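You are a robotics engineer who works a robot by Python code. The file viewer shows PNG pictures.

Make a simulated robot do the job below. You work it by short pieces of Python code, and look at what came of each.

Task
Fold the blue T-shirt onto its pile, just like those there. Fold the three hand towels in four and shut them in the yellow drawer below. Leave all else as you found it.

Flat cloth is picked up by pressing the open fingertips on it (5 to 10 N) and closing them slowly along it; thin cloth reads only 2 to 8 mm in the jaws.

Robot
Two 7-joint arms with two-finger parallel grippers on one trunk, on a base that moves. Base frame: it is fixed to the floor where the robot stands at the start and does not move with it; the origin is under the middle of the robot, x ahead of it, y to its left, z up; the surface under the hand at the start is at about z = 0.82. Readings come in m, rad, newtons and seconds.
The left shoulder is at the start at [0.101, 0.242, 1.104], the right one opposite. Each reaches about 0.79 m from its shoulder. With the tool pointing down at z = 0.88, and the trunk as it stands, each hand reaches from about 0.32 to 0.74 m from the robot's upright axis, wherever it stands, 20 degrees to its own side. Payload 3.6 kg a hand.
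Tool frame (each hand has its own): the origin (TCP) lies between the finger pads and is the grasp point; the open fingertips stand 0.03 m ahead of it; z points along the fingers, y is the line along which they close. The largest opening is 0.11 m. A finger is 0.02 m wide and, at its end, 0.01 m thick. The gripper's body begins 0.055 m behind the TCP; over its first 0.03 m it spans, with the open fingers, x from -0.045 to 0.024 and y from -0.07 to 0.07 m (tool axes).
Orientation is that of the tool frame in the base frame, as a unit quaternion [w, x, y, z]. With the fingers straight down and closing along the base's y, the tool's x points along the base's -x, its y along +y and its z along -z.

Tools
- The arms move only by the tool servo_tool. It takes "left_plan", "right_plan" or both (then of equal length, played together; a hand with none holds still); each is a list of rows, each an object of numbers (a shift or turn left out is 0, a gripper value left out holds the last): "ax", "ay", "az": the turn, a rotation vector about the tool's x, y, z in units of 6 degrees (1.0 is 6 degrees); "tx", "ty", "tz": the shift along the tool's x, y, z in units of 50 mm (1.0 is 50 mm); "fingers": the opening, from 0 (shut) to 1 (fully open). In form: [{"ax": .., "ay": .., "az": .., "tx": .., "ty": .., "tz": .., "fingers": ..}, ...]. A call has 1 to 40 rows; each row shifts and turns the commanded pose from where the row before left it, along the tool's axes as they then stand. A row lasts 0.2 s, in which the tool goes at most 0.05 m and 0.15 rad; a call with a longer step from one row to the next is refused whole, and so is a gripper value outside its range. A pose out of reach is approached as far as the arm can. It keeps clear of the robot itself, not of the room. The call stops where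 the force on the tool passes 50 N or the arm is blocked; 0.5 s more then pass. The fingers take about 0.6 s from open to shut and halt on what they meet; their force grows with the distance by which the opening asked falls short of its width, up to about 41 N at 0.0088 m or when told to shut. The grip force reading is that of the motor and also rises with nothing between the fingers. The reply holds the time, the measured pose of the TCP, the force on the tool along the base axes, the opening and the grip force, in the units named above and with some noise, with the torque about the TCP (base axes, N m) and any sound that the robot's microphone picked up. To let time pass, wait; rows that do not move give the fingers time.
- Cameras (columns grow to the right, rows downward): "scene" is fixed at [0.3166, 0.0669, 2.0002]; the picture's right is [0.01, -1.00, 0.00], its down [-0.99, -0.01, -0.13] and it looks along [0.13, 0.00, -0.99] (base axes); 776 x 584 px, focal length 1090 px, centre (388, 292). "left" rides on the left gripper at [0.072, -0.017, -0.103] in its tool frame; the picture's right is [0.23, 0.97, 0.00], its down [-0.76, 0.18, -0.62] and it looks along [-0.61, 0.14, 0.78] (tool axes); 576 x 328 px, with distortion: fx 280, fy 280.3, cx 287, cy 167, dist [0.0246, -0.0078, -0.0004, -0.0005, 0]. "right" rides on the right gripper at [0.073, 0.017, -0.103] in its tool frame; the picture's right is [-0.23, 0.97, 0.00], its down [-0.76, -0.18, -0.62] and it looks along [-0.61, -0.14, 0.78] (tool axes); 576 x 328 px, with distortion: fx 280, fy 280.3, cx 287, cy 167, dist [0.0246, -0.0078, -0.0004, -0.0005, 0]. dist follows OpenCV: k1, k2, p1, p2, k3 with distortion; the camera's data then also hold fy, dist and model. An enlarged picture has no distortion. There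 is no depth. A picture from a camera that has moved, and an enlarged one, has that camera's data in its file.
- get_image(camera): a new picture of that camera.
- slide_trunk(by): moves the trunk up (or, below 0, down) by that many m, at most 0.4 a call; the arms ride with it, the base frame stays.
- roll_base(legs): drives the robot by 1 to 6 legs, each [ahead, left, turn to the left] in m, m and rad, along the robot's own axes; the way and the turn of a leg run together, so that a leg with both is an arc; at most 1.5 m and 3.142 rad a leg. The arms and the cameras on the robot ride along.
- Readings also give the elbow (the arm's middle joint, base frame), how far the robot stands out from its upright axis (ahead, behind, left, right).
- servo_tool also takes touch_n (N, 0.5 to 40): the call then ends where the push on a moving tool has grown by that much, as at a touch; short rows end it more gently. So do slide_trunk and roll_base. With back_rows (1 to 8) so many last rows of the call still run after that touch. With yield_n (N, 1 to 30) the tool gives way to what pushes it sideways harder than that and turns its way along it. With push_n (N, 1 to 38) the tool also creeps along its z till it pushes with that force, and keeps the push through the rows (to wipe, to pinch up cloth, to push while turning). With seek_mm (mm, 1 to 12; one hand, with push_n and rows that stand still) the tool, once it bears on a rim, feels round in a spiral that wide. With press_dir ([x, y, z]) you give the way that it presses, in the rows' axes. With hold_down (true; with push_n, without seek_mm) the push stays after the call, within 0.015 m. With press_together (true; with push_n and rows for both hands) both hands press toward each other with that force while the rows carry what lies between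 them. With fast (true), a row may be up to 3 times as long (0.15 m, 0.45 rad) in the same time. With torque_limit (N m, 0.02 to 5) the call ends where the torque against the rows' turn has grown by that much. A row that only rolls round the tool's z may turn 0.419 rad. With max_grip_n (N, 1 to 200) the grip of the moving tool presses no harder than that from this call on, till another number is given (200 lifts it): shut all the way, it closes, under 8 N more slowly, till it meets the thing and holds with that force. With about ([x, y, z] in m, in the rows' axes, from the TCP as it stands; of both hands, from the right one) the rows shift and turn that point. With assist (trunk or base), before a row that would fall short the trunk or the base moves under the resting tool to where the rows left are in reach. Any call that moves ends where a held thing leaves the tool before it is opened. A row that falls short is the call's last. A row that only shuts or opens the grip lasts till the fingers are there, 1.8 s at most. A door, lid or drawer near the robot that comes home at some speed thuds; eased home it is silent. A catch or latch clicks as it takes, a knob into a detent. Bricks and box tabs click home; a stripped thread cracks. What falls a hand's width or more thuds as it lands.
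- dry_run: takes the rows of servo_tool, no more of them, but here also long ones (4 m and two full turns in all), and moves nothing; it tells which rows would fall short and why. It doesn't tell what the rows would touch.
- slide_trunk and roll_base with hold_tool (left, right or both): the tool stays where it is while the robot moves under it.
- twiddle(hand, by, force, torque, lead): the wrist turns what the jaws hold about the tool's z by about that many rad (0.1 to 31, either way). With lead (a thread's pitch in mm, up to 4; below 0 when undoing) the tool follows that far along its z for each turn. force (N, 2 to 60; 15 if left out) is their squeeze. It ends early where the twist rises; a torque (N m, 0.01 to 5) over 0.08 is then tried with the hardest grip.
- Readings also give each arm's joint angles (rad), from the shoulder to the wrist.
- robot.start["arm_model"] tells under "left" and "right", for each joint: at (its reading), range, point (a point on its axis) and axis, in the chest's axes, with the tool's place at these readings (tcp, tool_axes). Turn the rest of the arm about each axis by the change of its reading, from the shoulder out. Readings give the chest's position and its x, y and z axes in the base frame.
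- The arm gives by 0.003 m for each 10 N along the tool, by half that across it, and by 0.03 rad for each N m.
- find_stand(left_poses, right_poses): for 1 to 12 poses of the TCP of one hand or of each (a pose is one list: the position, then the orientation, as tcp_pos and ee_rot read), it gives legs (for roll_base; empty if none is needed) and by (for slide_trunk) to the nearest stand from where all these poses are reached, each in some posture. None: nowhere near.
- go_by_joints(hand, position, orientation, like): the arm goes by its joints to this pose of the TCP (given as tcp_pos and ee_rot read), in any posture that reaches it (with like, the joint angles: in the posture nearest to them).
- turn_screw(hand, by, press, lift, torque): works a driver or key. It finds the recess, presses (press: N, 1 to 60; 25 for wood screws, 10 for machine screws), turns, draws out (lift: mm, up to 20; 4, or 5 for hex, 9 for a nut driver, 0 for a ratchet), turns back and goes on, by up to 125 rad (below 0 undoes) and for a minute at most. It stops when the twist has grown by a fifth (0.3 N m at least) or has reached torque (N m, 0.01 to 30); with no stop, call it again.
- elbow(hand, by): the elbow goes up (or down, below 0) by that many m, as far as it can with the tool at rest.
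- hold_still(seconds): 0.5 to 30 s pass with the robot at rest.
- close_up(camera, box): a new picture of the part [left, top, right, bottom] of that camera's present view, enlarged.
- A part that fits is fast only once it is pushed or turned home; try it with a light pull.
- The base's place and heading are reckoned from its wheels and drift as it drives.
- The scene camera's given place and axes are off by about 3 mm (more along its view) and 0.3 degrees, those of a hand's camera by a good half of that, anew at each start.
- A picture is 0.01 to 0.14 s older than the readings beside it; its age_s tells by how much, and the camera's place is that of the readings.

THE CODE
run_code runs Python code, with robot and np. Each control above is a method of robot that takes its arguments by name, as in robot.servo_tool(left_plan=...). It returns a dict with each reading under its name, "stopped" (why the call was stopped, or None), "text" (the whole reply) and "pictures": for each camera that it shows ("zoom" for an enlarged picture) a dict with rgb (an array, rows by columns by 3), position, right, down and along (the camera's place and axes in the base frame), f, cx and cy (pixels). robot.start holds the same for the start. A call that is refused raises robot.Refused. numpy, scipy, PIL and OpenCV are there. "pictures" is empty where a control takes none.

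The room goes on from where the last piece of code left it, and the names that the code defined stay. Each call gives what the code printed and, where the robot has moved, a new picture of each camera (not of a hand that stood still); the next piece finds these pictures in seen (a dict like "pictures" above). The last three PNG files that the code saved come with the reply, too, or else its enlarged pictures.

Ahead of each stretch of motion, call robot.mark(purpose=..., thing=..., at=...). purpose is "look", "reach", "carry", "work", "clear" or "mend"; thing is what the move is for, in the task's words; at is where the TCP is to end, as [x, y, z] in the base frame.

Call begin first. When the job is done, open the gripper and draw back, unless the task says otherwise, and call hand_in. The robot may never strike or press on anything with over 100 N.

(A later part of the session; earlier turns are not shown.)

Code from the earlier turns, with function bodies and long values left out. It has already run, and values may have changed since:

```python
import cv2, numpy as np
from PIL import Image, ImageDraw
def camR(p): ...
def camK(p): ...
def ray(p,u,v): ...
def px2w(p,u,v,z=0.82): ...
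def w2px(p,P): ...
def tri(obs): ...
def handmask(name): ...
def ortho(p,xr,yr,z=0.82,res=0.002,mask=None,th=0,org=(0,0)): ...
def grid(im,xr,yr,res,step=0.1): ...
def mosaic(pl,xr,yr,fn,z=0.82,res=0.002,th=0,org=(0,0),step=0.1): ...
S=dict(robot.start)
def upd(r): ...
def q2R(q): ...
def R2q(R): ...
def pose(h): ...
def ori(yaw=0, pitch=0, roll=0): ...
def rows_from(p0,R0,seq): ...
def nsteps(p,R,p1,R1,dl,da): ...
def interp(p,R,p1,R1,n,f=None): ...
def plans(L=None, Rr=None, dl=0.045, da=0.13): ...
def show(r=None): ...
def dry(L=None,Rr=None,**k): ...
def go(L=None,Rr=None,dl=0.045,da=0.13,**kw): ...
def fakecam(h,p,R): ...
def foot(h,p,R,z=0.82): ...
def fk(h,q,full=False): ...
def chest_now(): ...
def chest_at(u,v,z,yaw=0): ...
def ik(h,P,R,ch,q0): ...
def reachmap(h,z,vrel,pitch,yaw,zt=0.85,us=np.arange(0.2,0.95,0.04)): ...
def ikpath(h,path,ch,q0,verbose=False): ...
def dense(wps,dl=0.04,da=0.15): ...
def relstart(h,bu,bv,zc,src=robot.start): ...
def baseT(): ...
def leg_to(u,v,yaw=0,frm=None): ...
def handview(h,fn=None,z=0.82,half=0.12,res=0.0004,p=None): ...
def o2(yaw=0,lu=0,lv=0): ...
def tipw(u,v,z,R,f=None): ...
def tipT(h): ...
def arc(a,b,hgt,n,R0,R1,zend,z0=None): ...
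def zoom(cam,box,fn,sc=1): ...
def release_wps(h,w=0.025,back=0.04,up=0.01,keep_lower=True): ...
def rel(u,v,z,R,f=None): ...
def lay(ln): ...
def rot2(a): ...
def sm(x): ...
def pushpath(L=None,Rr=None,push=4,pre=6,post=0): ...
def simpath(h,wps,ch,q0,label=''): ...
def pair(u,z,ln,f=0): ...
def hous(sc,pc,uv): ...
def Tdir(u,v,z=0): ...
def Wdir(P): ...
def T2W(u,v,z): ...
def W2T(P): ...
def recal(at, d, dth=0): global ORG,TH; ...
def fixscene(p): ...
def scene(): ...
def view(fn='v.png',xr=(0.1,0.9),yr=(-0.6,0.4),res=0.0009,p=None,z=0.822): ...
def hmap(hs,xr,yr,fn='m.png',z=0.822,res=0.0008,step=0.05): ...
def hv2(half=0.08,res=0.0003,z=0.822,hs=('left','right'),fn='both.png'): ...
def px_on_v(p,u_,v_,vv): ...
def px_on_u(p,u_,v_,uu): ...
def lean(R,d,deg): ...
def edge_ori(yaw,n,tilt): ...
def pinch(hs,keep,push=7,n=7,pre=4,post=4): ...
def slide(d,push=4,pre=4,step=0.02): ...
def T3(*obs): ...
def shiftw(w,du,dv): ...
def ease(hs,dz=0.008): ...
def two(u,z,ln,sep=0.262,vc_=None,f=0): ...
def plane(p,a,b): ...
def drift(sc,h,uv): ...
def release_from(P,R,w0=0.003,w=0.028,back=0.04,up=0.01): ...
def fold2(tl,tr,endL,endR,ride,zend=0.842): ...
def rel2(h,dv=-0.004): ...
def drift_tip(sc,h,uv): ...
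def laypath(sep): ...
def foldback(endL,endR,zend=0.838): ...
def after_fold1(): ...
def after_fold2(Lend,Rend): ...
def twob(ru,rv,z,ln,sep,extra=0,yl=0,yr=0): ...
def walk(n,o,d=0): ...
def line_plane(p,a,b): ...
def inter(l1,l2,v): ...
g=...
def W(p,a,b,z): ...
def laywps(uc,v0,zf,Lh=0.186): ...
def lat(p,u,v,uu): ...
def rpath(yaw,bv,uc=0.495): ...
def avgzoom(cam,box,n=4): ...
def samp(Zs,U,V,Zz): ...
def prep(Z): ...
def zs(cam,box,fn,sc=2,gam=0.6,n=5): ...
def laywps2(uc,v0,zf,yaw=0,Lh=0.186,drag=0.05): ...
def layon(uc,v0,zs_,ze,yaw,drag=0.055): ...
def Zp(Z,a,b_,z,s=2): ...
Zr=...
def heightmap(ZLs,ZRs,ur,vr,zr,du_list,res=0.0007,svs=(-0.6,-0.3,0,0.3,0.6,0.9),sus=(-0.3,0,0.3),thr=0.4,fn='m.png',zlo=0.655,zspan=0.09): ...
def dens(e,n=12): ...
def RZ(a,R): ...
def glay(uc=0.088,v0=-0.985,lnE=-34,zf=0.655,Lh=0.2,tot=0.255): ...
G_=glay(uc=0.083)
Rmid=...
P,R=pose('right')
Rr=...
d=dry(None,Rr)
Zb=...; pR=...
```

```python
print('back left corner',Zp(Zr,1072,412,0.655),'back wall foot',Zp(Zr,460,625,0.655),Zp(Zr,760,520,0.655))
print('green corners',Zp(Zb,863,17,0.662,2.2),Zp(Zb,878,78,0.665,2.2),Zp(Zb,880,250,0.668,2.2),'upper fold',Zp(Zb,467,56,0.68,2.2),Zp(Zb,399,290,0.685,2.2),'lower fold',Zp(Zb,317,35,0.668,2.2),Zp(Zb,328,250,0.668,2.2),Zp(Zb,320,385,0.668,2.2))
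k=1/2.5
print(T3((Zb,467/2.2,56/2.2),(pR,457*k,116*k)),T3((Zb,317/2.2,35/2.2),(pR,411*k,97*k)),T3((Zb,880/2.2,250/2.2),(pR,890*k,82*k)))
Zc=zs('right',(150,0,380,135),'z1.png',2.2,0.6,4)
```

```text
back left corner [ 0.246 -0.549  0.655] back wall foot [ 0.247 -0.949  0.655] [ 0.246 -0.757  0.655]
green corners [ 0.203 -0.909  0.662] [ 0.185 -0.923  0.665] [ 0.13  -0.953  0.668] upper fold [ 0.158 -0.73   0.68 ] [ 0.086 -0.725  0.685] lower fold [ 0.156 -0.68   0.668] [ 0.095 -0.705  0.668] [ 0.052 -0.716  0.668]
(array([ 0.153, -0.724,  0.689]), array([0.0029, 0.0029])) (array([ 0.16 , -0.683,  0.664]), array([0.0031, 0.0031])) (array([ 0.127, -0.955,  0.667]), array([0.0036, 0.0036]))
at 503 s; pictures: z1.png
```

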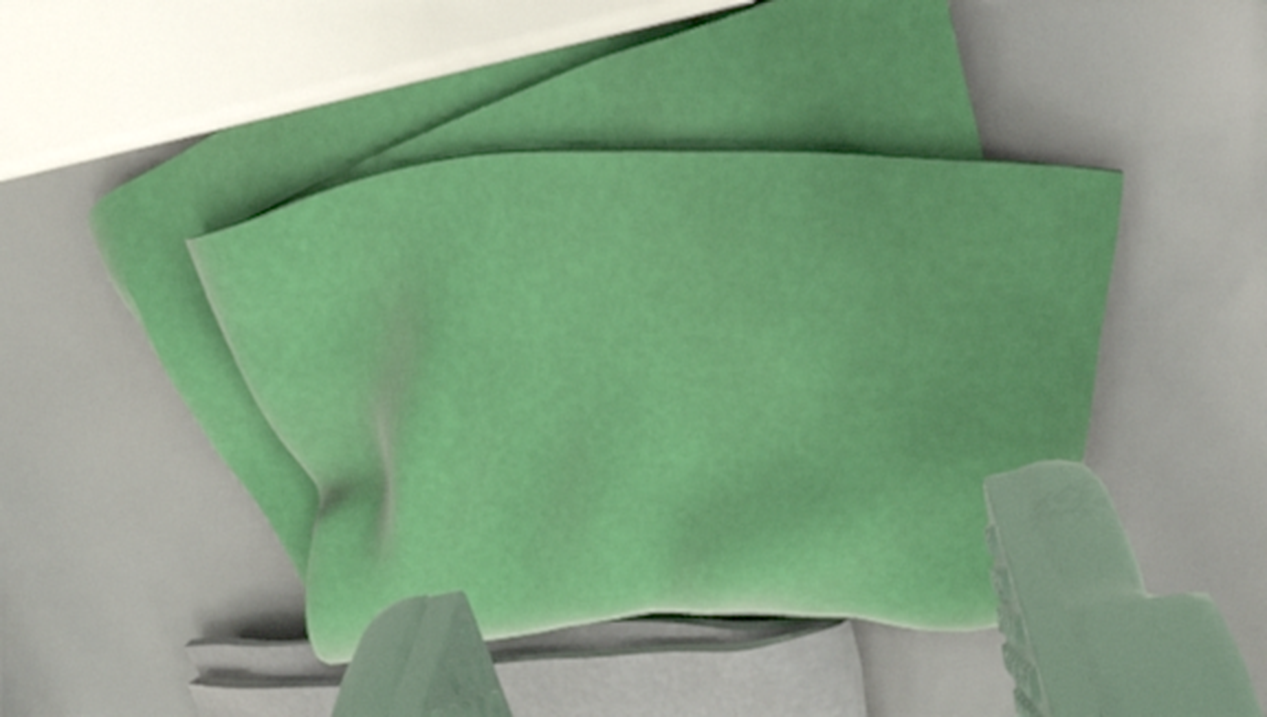

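```python
RH=o2(90,0,0); f4=0.07/0.11
Rr=[tipw(0.05,-0.86,0.86,o2(145,2,6),f4),tipw(-0.025,-0.795,0.76,o2(100,0,0),f4),tipw(-0.038,-0.778,0.71,RH,f4),tipw(-0.038,-0.778,0.677,RH,f4)]
d=dry(None,Rr)
if 'every row' in d['text']:
    robot.mark(purpose='mend',thing='grey hand towel',at=[float(x) for x in tipw(-0.07,-0.835,0.67,RH)[0]])
    r=go(None,Rr); show()
    P,R=pose('right'); D=Tdir(-0.033,-0.057)
    r=pushpath(None,[(P+D*s_,RZ(2*s_,R),None) for s_ in(0.1,0.3,0.5,0.7,0.9,1.0)],push=4,pre=6); show(); print(tipT('right'))
    Zb=zs('left',(335,20,576,190),'z2.png',2,0.7,1)
```

```text
15 rows: every row is in reach
left T [ 0.0239 -0.4123  1.0379] z [ 0.27 -0.26 -0.93] fw [-0.96  0.   -0.28] w 0.0106 g 37.9 F [0.8, 0.6, -0.7]
right T [-0.0379 -0.7775  0.7066] z [ 0. -0. -1.] fw [-0.  1. -0.] w 0.0695 g 0.0 F [0.1, 0.2, 3.5]
t 506.4 stopped None base [-0.2172, -0.7781, 0.454] trunk [-0.242, 0.521]
left T [ 0.024  -0.4123  1.0376] z [ 0.27 -0.26 -0.93] fw [-0.96 -0.   -0.28] w 0.0106 g 37.2 F [0.8, 0.5, -0.7]
right T [-0.0706 -0.8341  0.7054] z [ 0.  0. -1.] fw [-0.03  1.    0.  ] w 0.0695 g 0.1 F [0.3, 1.1, 3.6]
t 509.1 stopped None base [-0.2172, -0.7781, 0.454] trunk [-0.242, 0.521]
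[-0.0705 -0.834   0.6754]
at 509 s; pictures: scene, right, z2.png
```

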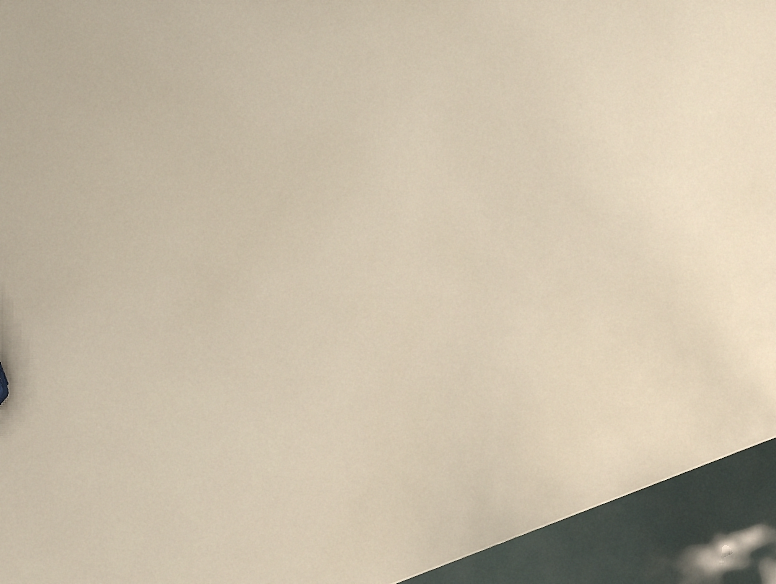

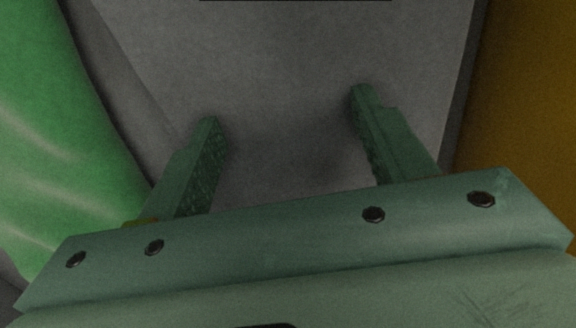

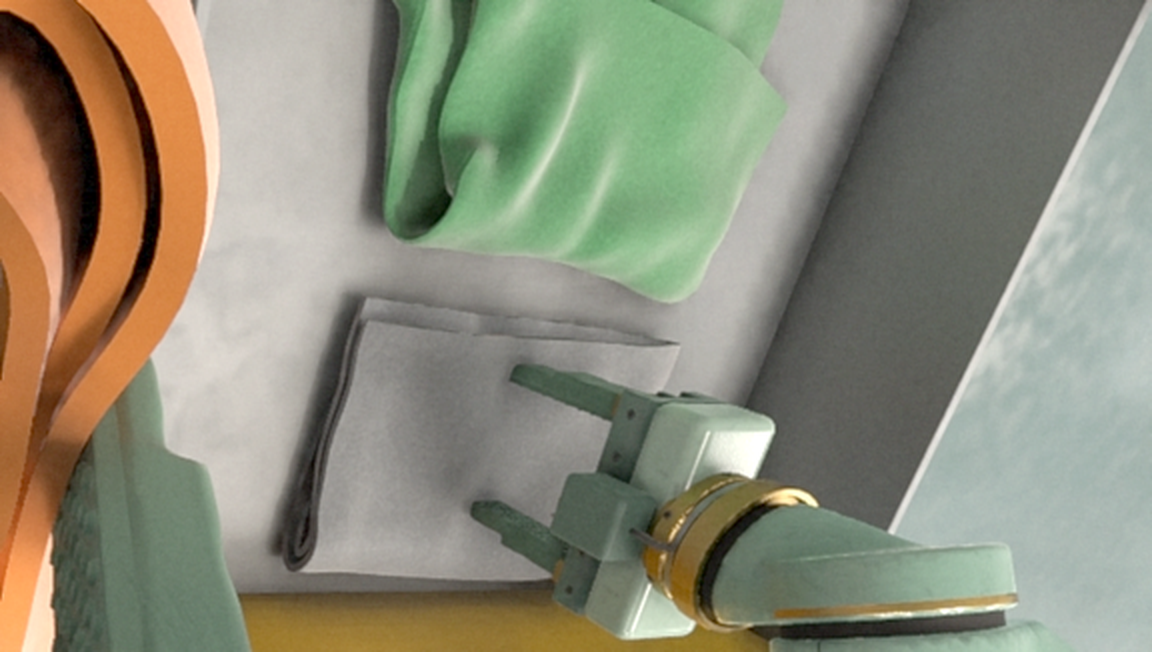

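```python
RS=RZ(8,o2(0,0,-12)); f5=0.068/0.11
Rr=[tipw(-0.068,-0.833,0.705,o2(90,0,0),f4),tipw(-0.02,-0.80,0.75,o2(62,0,-3),f5),tipw(0.07,-0.745,0.75,o2(20,0,-10),f5),tipw(0.098,-0.727,0.715,RS,f5)]
d=dry(None,Rr+[tipw(0.10,-0.727,0.667,RS,f5),tipw(0.10,-0.757,0.67,RS,f5)])
if 'every row' in d['text']:
    robot.mark(purpose='mend',thing='green hand towel',at=[float(x) for x in tipw(0.10,-0.757,0.67,RS)[0]])
    r=go(None,Rr); show(); hv2(0.09,0.0003,0.672,hs=('right',))
    Zb=zs('left',(335,20,576,190),'z2.png',2,0.7,1)
```

```text
16 rows: every row is in reach
left T [ 0.0242 -0.4125  1.0377] z [ 0.27 -0.26 -0.93] fw [-0.96 -0.   -0.28] w 0.0106 g 37.3 F [0.7, 0.7, -0.5]
right T [ 0.097  -0.7209  0.7429] z [ 0.02 -0.21 -0.98] fw [ 0.99  0.14 -0.01] w 0.0665 g 0.2 F [0.7, -0.2, 1.1]
t 512.2 stopped None base [-0.2172, -0.7781, 0.454] trunk [-0.243, 0.52]
at 513 s; pictures: scene, right, both.png, z2.png
```

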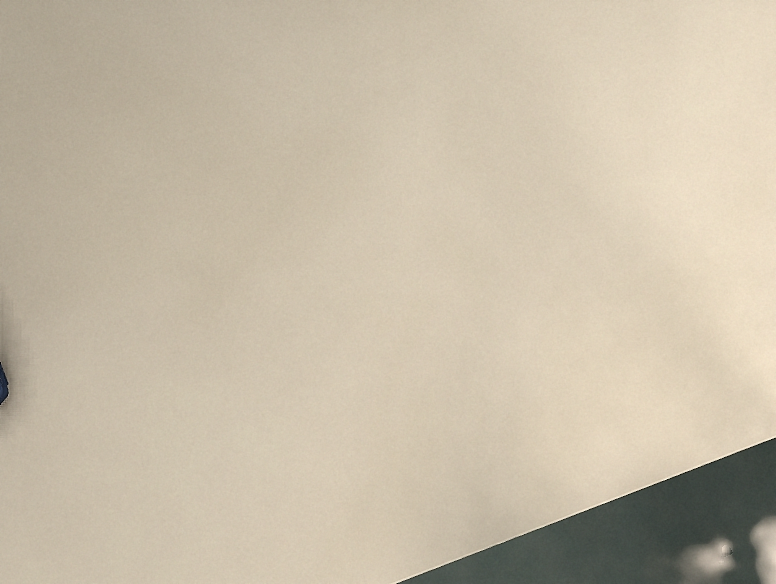

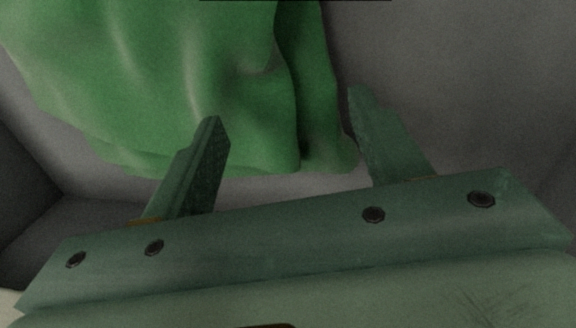

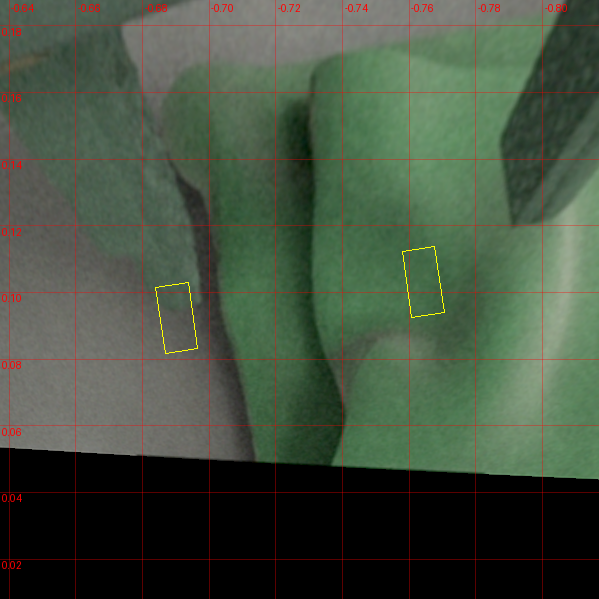

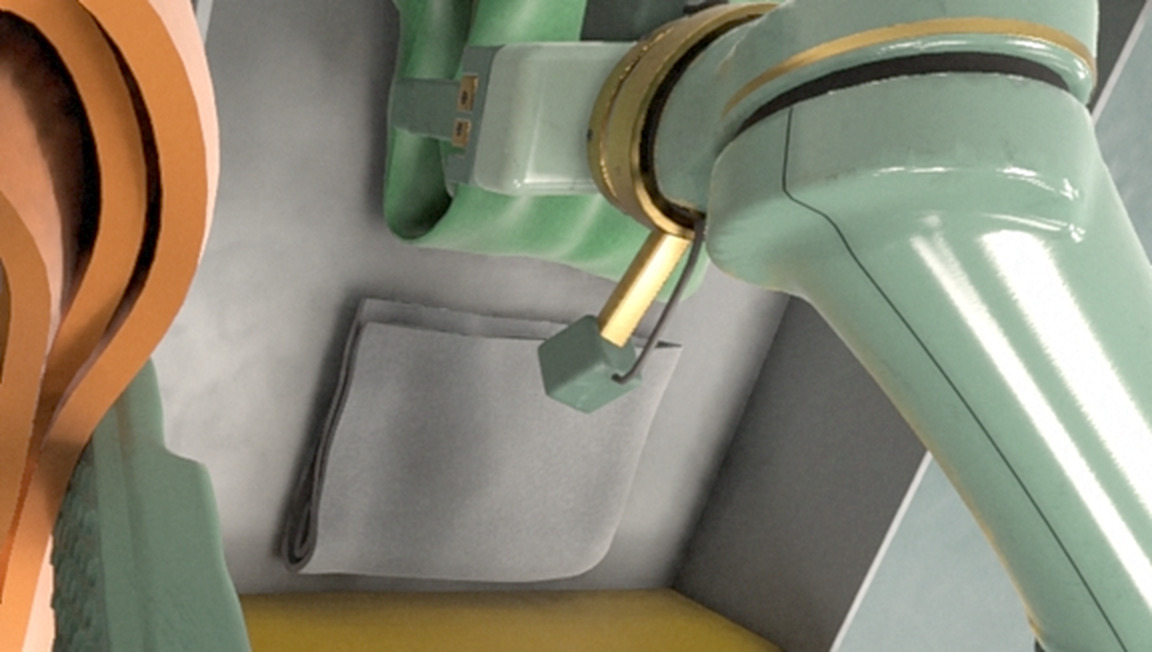

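```python
r=go(None,[tipw(0.099,-0.731,0.679,RS,f5)],dl=0.025)
r=pinch(['right'],{'right':(0.14,-1)},push=7,n=12,pre=5); show(); print(tipT('right'))
r=ease(['right']); show()
t=tipT('right')
r=go(None,[tipw(0.098,t[1]-0.003,0.715,RZ(6,o2(0,0,-15)),0),tipw(0.094,t[1]-0.012,0.76,RZ(4,o2(0,0,-16)),0)],dl=0.025); show()
zs('right',(130,0,430,220),'z1.png',1.8,0.7,1); Zb=zs('left',(335,0,576,170),'z2.png',2,0.7,1)
```

```text
left T [ 0.0238 -0.4122  1.0378] z [ 0.27 -0.26 -0.93] fw [-0.96 -0.   -0.28] w 0.0106 g 37.5 F [0.6, 0.6, -0.7]
right T [ 0.1022 -0.7549  0.7058] z [ 0.03 -0.2  -0.98] fw [0.99 0.14 0.  ] w 0.0113 g 40.5 F [0.1, 1.2, 6.4]
t 517.9 stopped None base [-0.2172, -0.7781, 0.454] trunk [-0.243, 0.52]
[ 0.1032 -0.7609  0.6764]
left T [ 0.0242 -0.4124  1.0377] z [ 0.27 -0.26 -0.93] fw [-0.96 -0.   -0.28] w 0.0106 g 37.3 F [0.7, 0.6, -0.7]
right T [ 0.1026 -0.7562  0.7113] z [ 0.03 -0.2  -0.98] fw [0.99 0.14 0.  ] w 0.011 g 40.0 F [0.2, -0.1, 1.7]
t 518.9 stopped None base [-0.2172, -0.7781, 0.454] trunk [-0.243, 0.52]
left T [ 0.0243 -0.4123  1.0375] z [ 0.27 -0.26 -0.93] fw [-0.96 -0.   -0.28] w 0.0106 g 37.2 F [0.6, 0.6, -0.8]
right T [ 0.0928 -0.7652  0.7887] z [ 0.02 -0.28 -0.96] fw [ 1.    0.07 -0.  ] w 0.0108 g 39.7 F [0.9, 0.1, 0.1]
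t 520.3 stopped None base [-0.2172, -0.7781, 0.454] trunk [-0.243, 0.52]
at 520 s; pictures: scene, right, z1.png, z2.png
```

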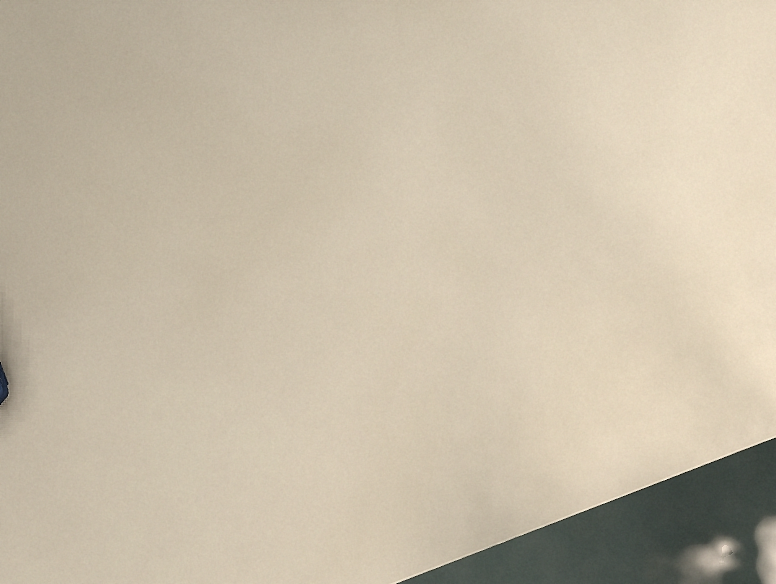

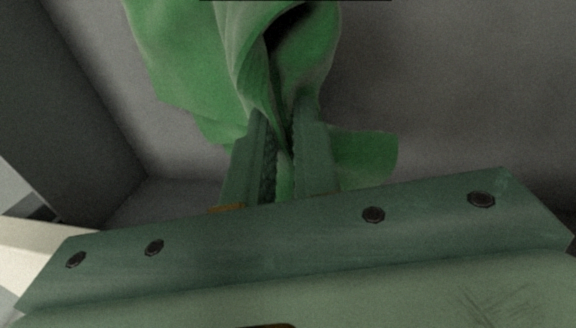

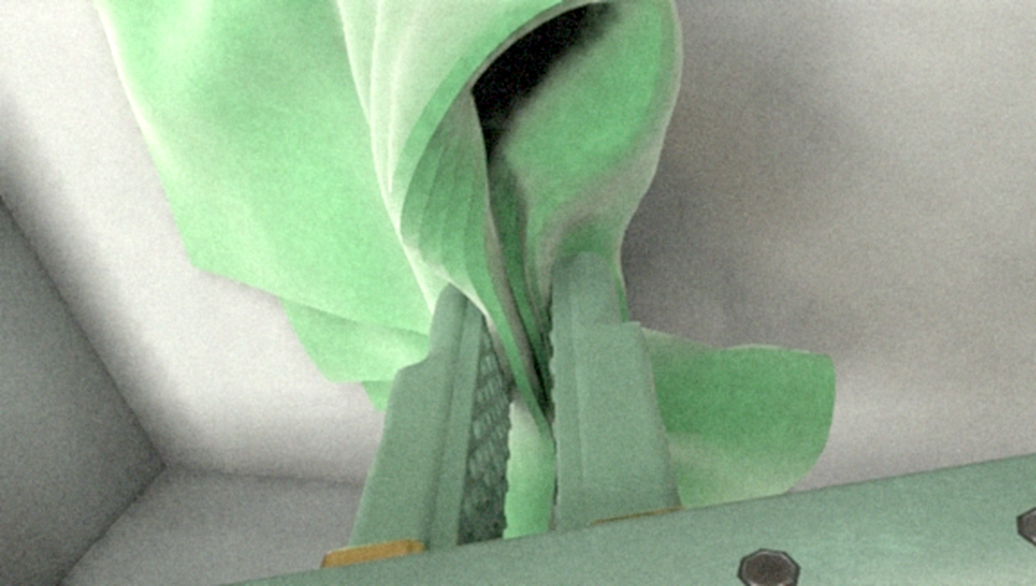

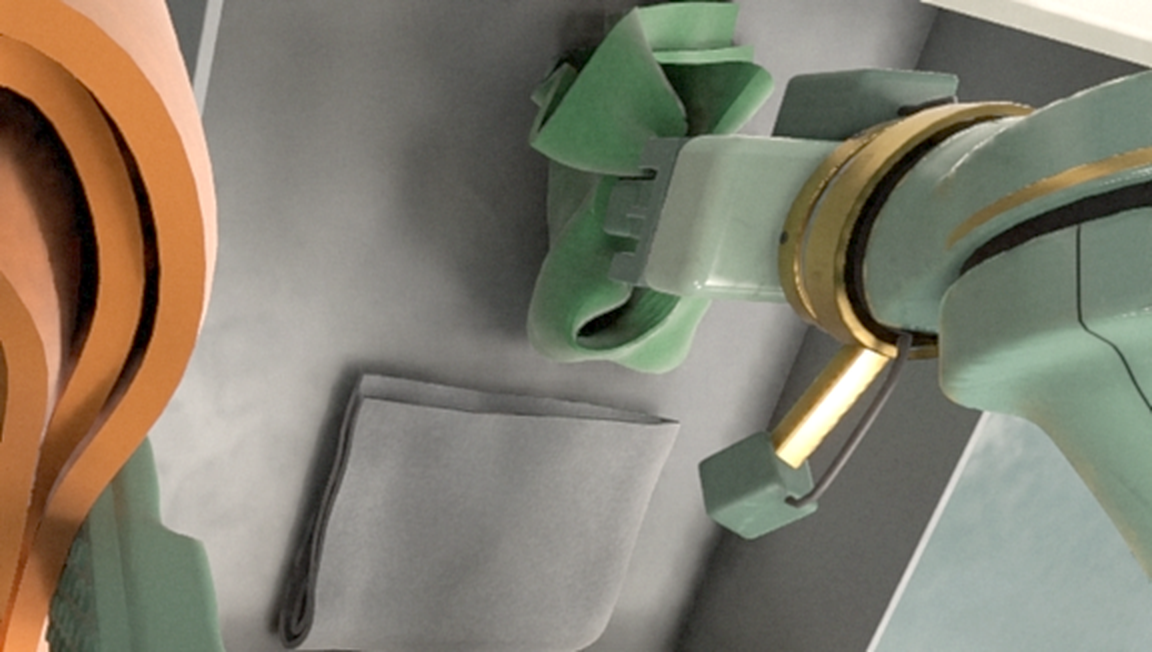

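```python
Rr=[tipw(0.08,-0.80,0.83,o2(3,0,-14),0),tipw(0.055,-0.84,0.92,o2(0,0,-8),0),tipw(0.025,-0.89,1.02,o2(0,-2,0),0),tipw(0.0,-0.95,1.075,o2(0,-3,8),0),tipw(-0.03,-1.02,1.08,o2(0,-4,16),0)]
L=[(None,None,0)]*2+[tipw(0.03,-0.44,1.02,o2(-150,11,-12),0),tipw(0.03,-0.47,1.02,o2(-115,7,-9),0),tipw(0.03,-0.50,1.02,o2(-85,4,-6),0)]
d=dry(L,Rr,dl=0.035,da=0.12)
if 'every row' in d['text']:
    r=go(L,Rr,dl=0.035,da=0.12); show()
    robot.mark(purpose='mend',thing='orange hand towel',at=[float(x) for x in tipw(0.095,-0.735,0.684,o2(0,0,-38))[0]])
    r=upd(robot.roll_base(legs=[leg_to(-0.485,-0.825,baseT()[2])])); show(); print(baseT())
    OW=laywps2(0.088,-0.975,0.66,0,Lh=0.19,drag=0.06)
    for i,du in zip(range(8),(0,0,0.002,0.004,0.006,0.007,0.007,0.007)): OW[i]=(OW[i][0]+Tdir(du,0),)+tuple(OW[i][1:])
    pre=[tipw(0.04,-0.80,1.01,o2(-45,2,-7),0),tipw(0.055,-0.90,0.975,o2(-8,0,-10),0),tipw(0.07,-0.945,0.93,o2(0,0,-11),0),tipw(0.085,-0.968,0.885,o2(0,0,-12),0)]
    d=dry(pre+OW,dl=0.035)
    pR=robot.get_image(camera='right')['pictures']['right']; Image.fromarray(g(pR['rgb'])).resize((1440,820),Image.LANCZOS).save('z3.png')
```

```text
22 rows: right hand would fall short: row 21, 22 (row 21: joint 5 at its end (1 is at the shoulder); short by 0.006 m and 0.017 rad; another posture of the arm reaches the last pose; with assist the robot looks for a place from which the rows are in reach)
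at 520 s; pictures: scene
```

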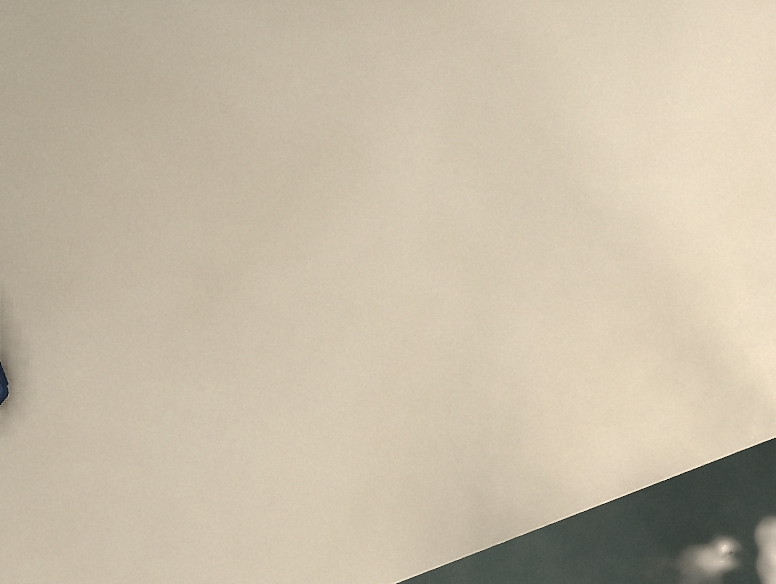

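```python
import inspect
show(); print(baseT(), tipT('left'), tipT('right'))
for h in('left','right'):
    p=robot.get_image(camera=h)['pictures'][h]
    Image.fromarray(g(p['rgb'])).resize((1152,656),Image.LANCZOS).save(h+'_now.png')
print(S['left_joints'] if 'left_joints' in S else [k for k in S.keys()])
```

```text
left T [ 0.0243 -0.4123  1.0375] z [ 0.27 -0.26 -0.93] fw [-0.96 -0.   -0.28] w 0.0106 g 37.2 F [0.6, 0.6, -0.8]
right T [ 0.0928 -0.7652  0.7887] z [ 0.02 -0.28 -0.96] fw [ 1.    0.07 -0.  ] w 0.0108 g 39.7 F [0.9, 0.1, 0.1]
t 520.3 stopped None base [-0.2172, -0.7781, 0.454] trunk [-0.243, 0.52]
[-0.4901 -0.6378  0.6123] [ 0.0324 -0.4201  1.0097] [ 0.0933 -0.7736  0.7599]
['stopped', 'text', 't', 'left_tcp_pos', 'left_ee_rot', 'left_ft_force', 'left_moment', 'left_width', 'left_grasp_force', 'left_joint angles', 'left_elbow', 'right_tcp_pos', 'right_ee_rot', 'right_ft_force', 'right_moment', 'right_width', 'right_grasp_force', 'right_joint angles', 'right_elbow', 'trunk travel left (down, up)', 'robot x, y, heading', 'stands out', 'chest position', 'chest axes', 'pictures', 'arm_model', "left joints allow a turn about the tool's z of", "right joints allow a turn about the tool's z of", 'left_mean force', 'right_mean force', 'stopped in row 10 (right hand)', 'right_still pressing with']
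at 520 s; pictures: left_now.png, right_now.png
```

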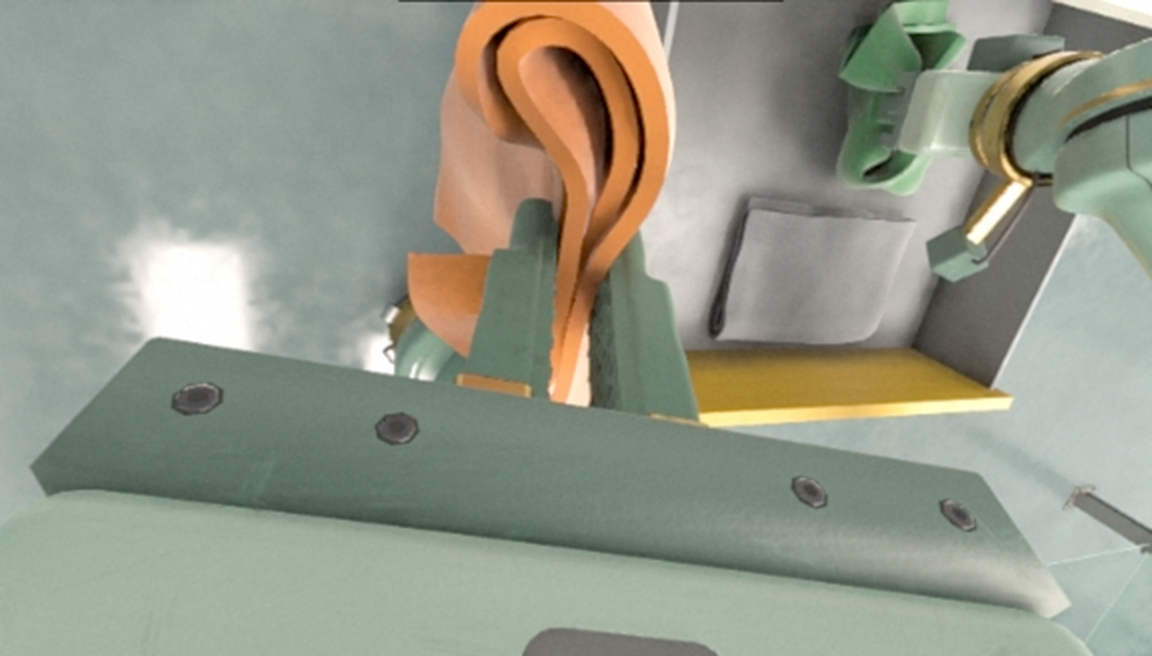

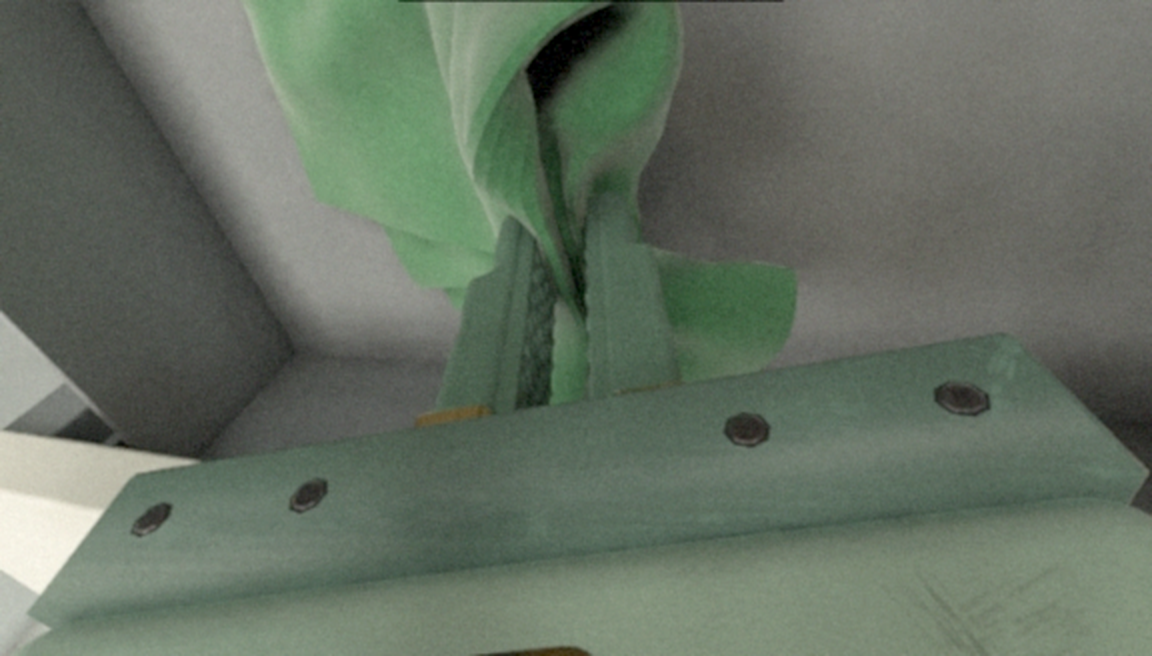

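```python
for last in [(0.0,-0.94,1.06,o2(0,-2,2)),(0.01,-0.93,1.05,o2(0,0,0))]:
    Rr=[tipw(0.08,-0.80,0.83,o2(3,0,-14),0),tipw(0.055,-0.84,0.92,o2(0,0,-8),0),tipw(0.025,-0.89,1.01,o2(0,-2,-2),0),tipw(*last,0)]
    L=[tipw(0.032,-0.43,1.012,o2(-165,14,-13),0),tipw(0.03,-0.45,1.015,o2(-140,10,-9),0),tipw(0.03,-0.48,1.02,o2(-112,6,-6),0),tipw(0.03,-0.50,1.02,o2(-85,4,-5),0)]
    d=dry(L,Rr,dl=0.03)
    if 'every row' in d['text']: break
```

```text
15 rows: every row is in reach
at 520 s; pictures: scene
```

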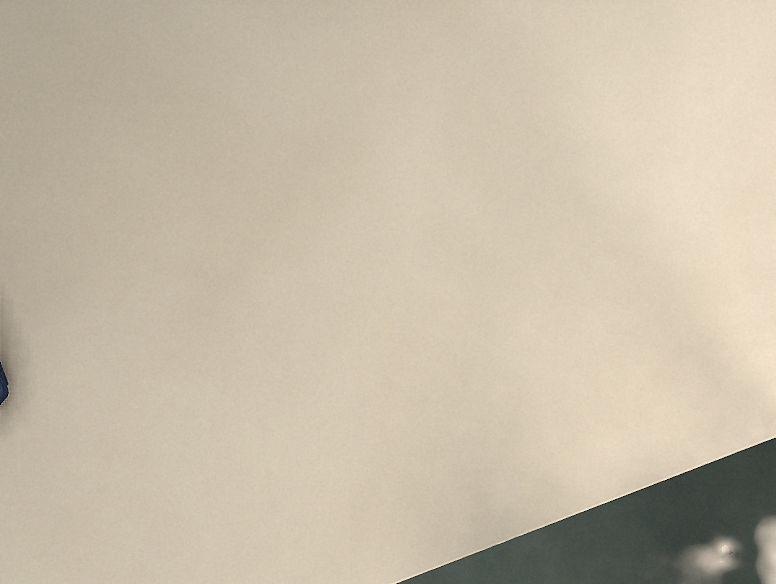

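```python
robot.mark(purpose='mend',thing='green hand towel',at=[float(x) for x in Rr[-1][0]])
r=go(L,Rr,dl=0.03); show(); print(tipT('left'),tipT('right'))
```

```text
left T [ 0.0281 -0.4974  1.0498] z [ 0.07 -0.09 -0.99] fw [ 0.08 -0.99  0.09] w 0.0106 g 36.4 F [0.6, 0.5, -0.6]
right T [-0.001  -0.9394  1.0903] z [-0.03  0.02 -1.  ] fw [ 1.   -0.01 -0.03] w 0.0108 g 38.9 F [0.5, 0.2, 0.0]
t 524.0 stopped None base [-0.2172, -0.7781, 0.454] trunk [-0.243, 0.52]
[ 0.0301 -0.5     1.02  ] [-0.0018 -0.9387  1.0603]
at 524 s; pictures: scene, right, left
```

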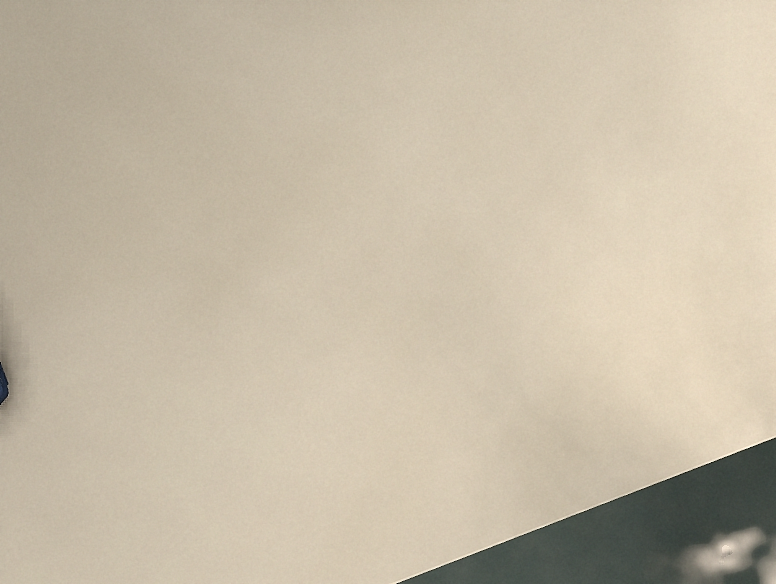

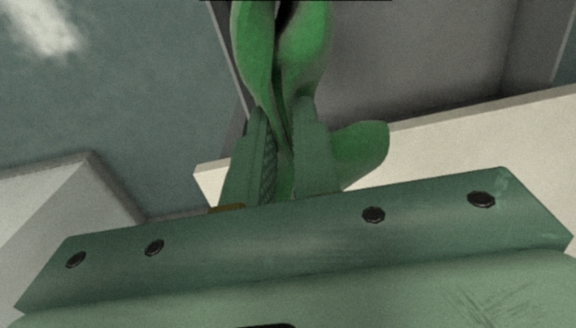

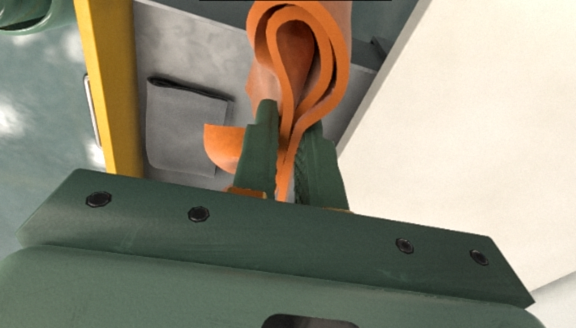

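```python
robot.mark(purpose='mend',thing='orange hand towel',at=[float(x) for x in T2W(0.088,-0.74,0.70)])
r=upd(robot.roll_base(legs=[leg_to(-0.487,-0.825,0.6)])); show(); print(baseT(),tipT('left'),tipT('right'))
pre=[tipw(0.04,-0.80,1.01,o2(-45,2,-7),0),tipw(0.055,-0.90,0.975,o2(-8,0,-10),0),tipw(0.07,-0.945,0.93,o2(0,0,-11),0),tipw(0.085,-0.968,0.885,o2(0,0,-12),0)]
lay=laywps2(0.088,-0.975,0.66,0,Lh=0.19,drag=0.06)
d=dry(pre+lay,None,dl=0.03)
```

```text
left T [ 0.0317 -0.6813  1.0498] z [ 0.07 -0.09 -0.99] fw [ 0.08 -0.99  0.09] w 0.0106 g 36.7 F [0.2, 0.6, -0.9]
right T [ 0.0024 -1.124   1.0899] z [-0.03  0.04 -1.  ] fw [ 1.   -0.01 -0.03] w 0.0108 g 38.7 F [0.2, 0.2, 0.4]
t 526.0 stopped None base [-0.1365, -0.9467, 0.457] trunk [-0.243, 0.52]
[-0.4895 -0.8247  0.7842] [ 0.0337 -0.684   1.02  ] [ 0.0015 -1.123   1.0599]
33 rows: left hand would fall short: row 18 (row 18: joint 2 at its end (1 is at the shoulder); short by 0.008 m and 0.0 rad; another posture of the arm reaches the last pose; with assist the robot looks for a place from which the rows are in reach)
at 526 s; pictures: scene, right, left
```

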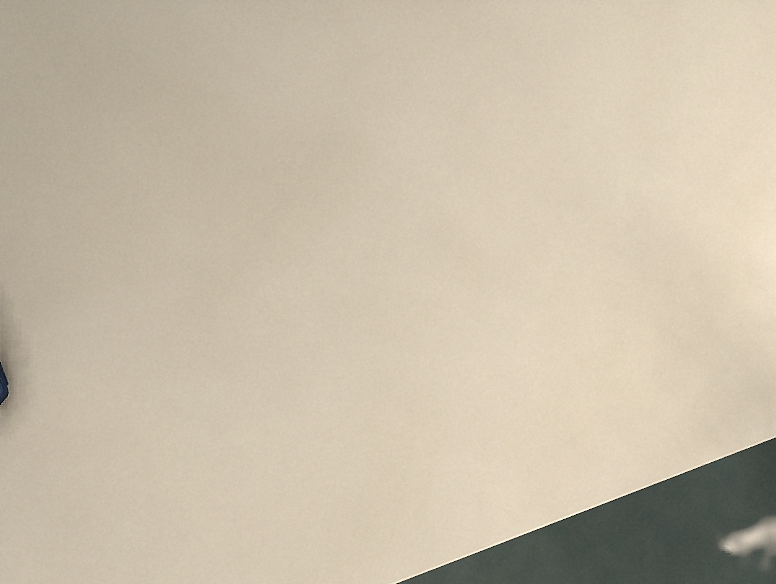

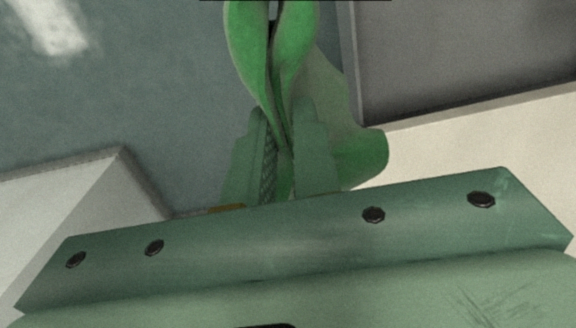

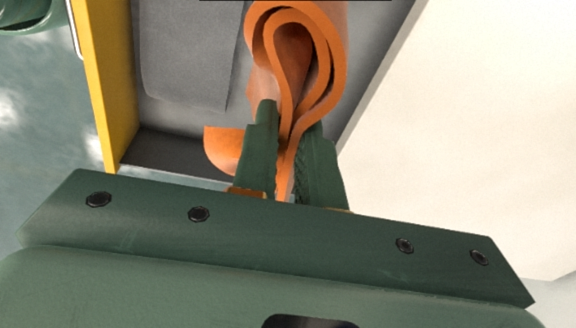

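```python
for v0 in(-0.96,-0.95,-0.94):
    pre=[tipw(0.04,-0.79,1.01,o2(-45,2,-7),0),tipw(0.055,v0+0.07,0.975,o2(-8,0,-10),0),tipw(0.07,v0+0.03,0.93,o2(0,0,-11),0),tipw(0.085,v0+0.007,0.885,o2(0,0,-12),0)]
    lay=laywps2(0.088,v0,0.66,0,Lh=0.19,drag=0.06)
    lay=[(w[0]+Tdir(0.007*s,0),w[1],w[2]) for w,s in zip(lay,[0,0,0,0.3,0.6,1,1,1])]
    d=dry(pre+lay,None,dl=0.03)
    if 'every row' in d['text']: print(v0); break
```

```text
33 rows: every row is in reach
-0.96
at 530 s; pictures: scene
```

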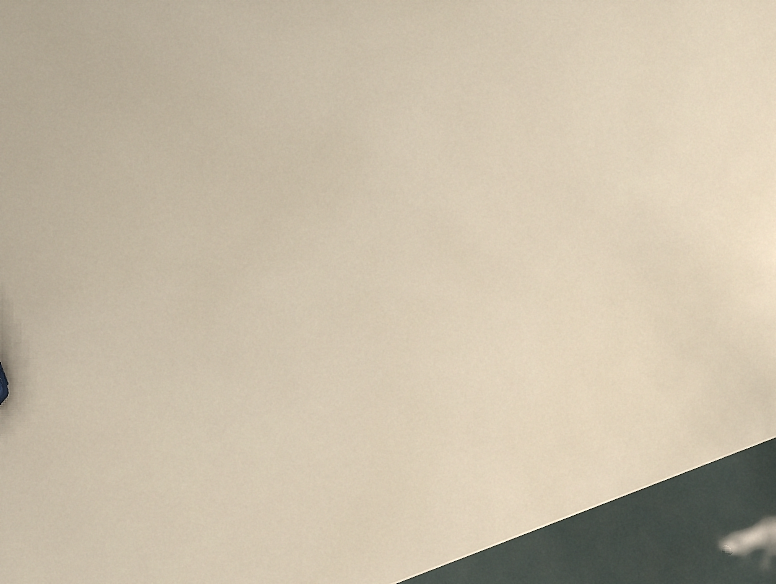

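```python
r=go(pre,None,dl=0.03); show(); print(tipT('left'))
for h in('left','right'):
    p=robot.get_image(camera=h)['pictures'][h]
    Image.fromarray(g(p['rgb'])).resize((1152,656),Image.LANCZOS).save(h+'_now.png')
```

```text
left T [ 0.0845 -0.9473  0.9144] z [ 0.   -0.2  -0.98] fw [1. 0. 0.] w 0.0103 g 36.3 F [0.3, 0.0, -0.8]
right T [ 0.0023 -1.1253  1.0899] z [-0.03  0.04 -1.  ] fw [ 1.   -0.01 -0.03] w 0.0108 g 38.7 F [0.5, 0.0, 0.2]
t 534.3 stopped None base [-0.1366, -0.9464, 0.457] trunk [-0.243, 0.52]
[ 0.0846 -0.9535  0.885 ]
at 535 s; pictures: scene, left, left_now.png, right_now.png
```

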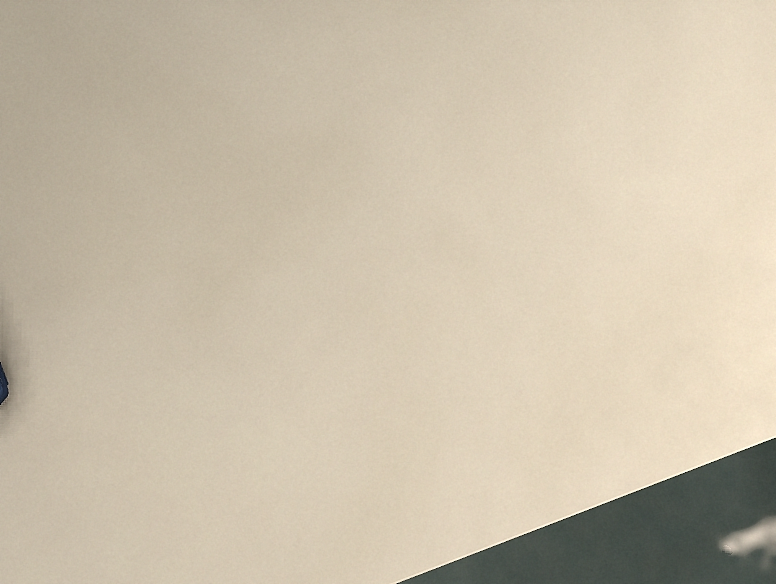

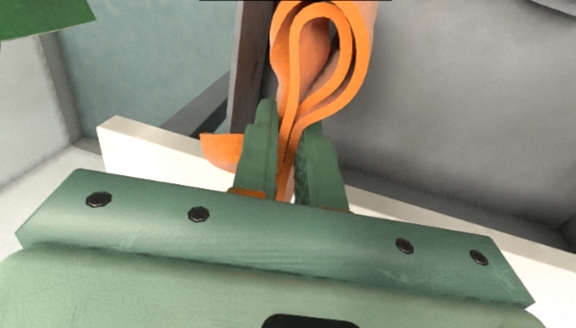

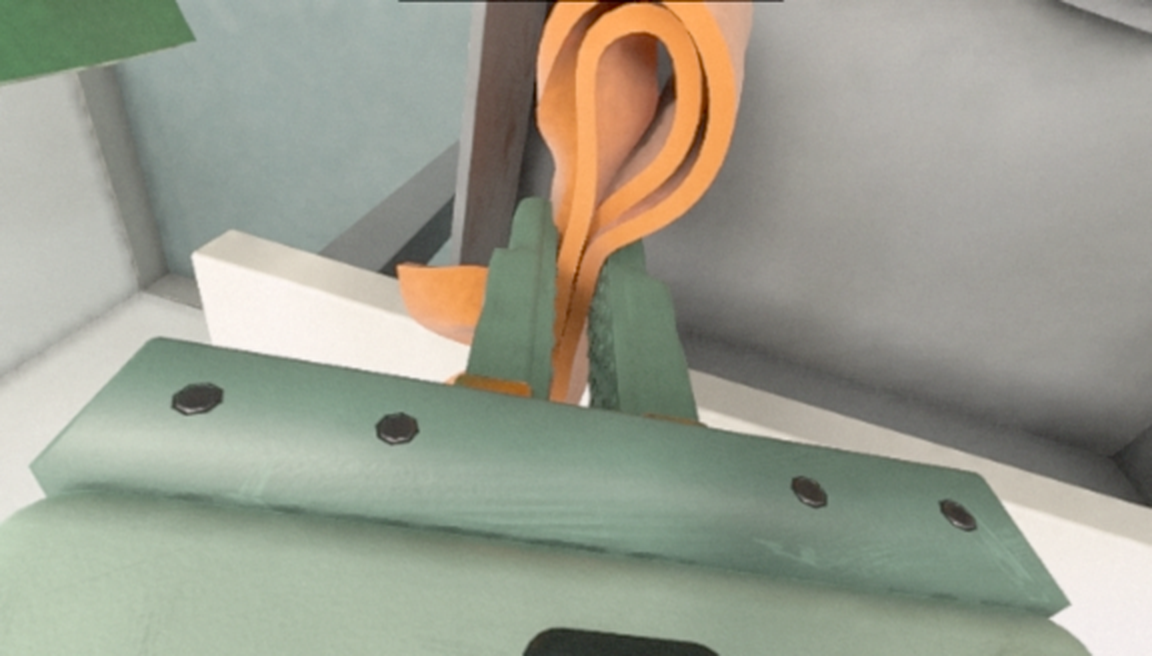

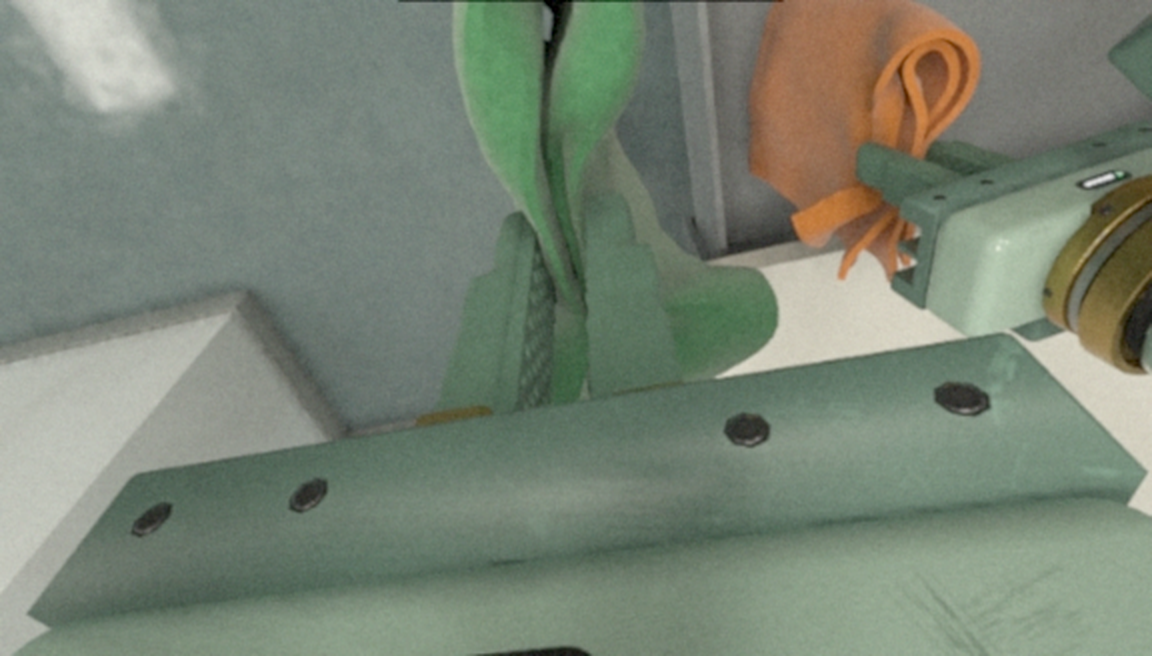

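```python
r=go(lay,None,dl=0.025); show(); print(tipT('left'))
for h in('left','right'):
    p=robot.get_image(camera=h)['pictures'][h]
    Image.fromarray(g(p['rgb'])).resize((1152,656),Image.LANCZOS).save(h+'_now.png')
```

```text
left T [ 0.0947 -0.7032  0.7066] z [-0.   -0.62 -0.78] fw [ 1. -0. -0.] w 0.0106 g 36.4 F [1.3, -0.1, 1.8]
right T [ 0.0023 -1.1258  1.0897] z [-0.03  0.04 -1.  ] fw [ 1.   -0.01 -0.03] w 0.0108 g 38.9 F [0.6, 0.0, 0.2]
t 539.9 stopped None base [-0.1366, -0.9464, 0.457] trunk [-0.243, 0.52]
[ 0.0946 -0.7219  0.6831]
at 540 s; pictures: scene, left, left_now.png, right_now.png
```

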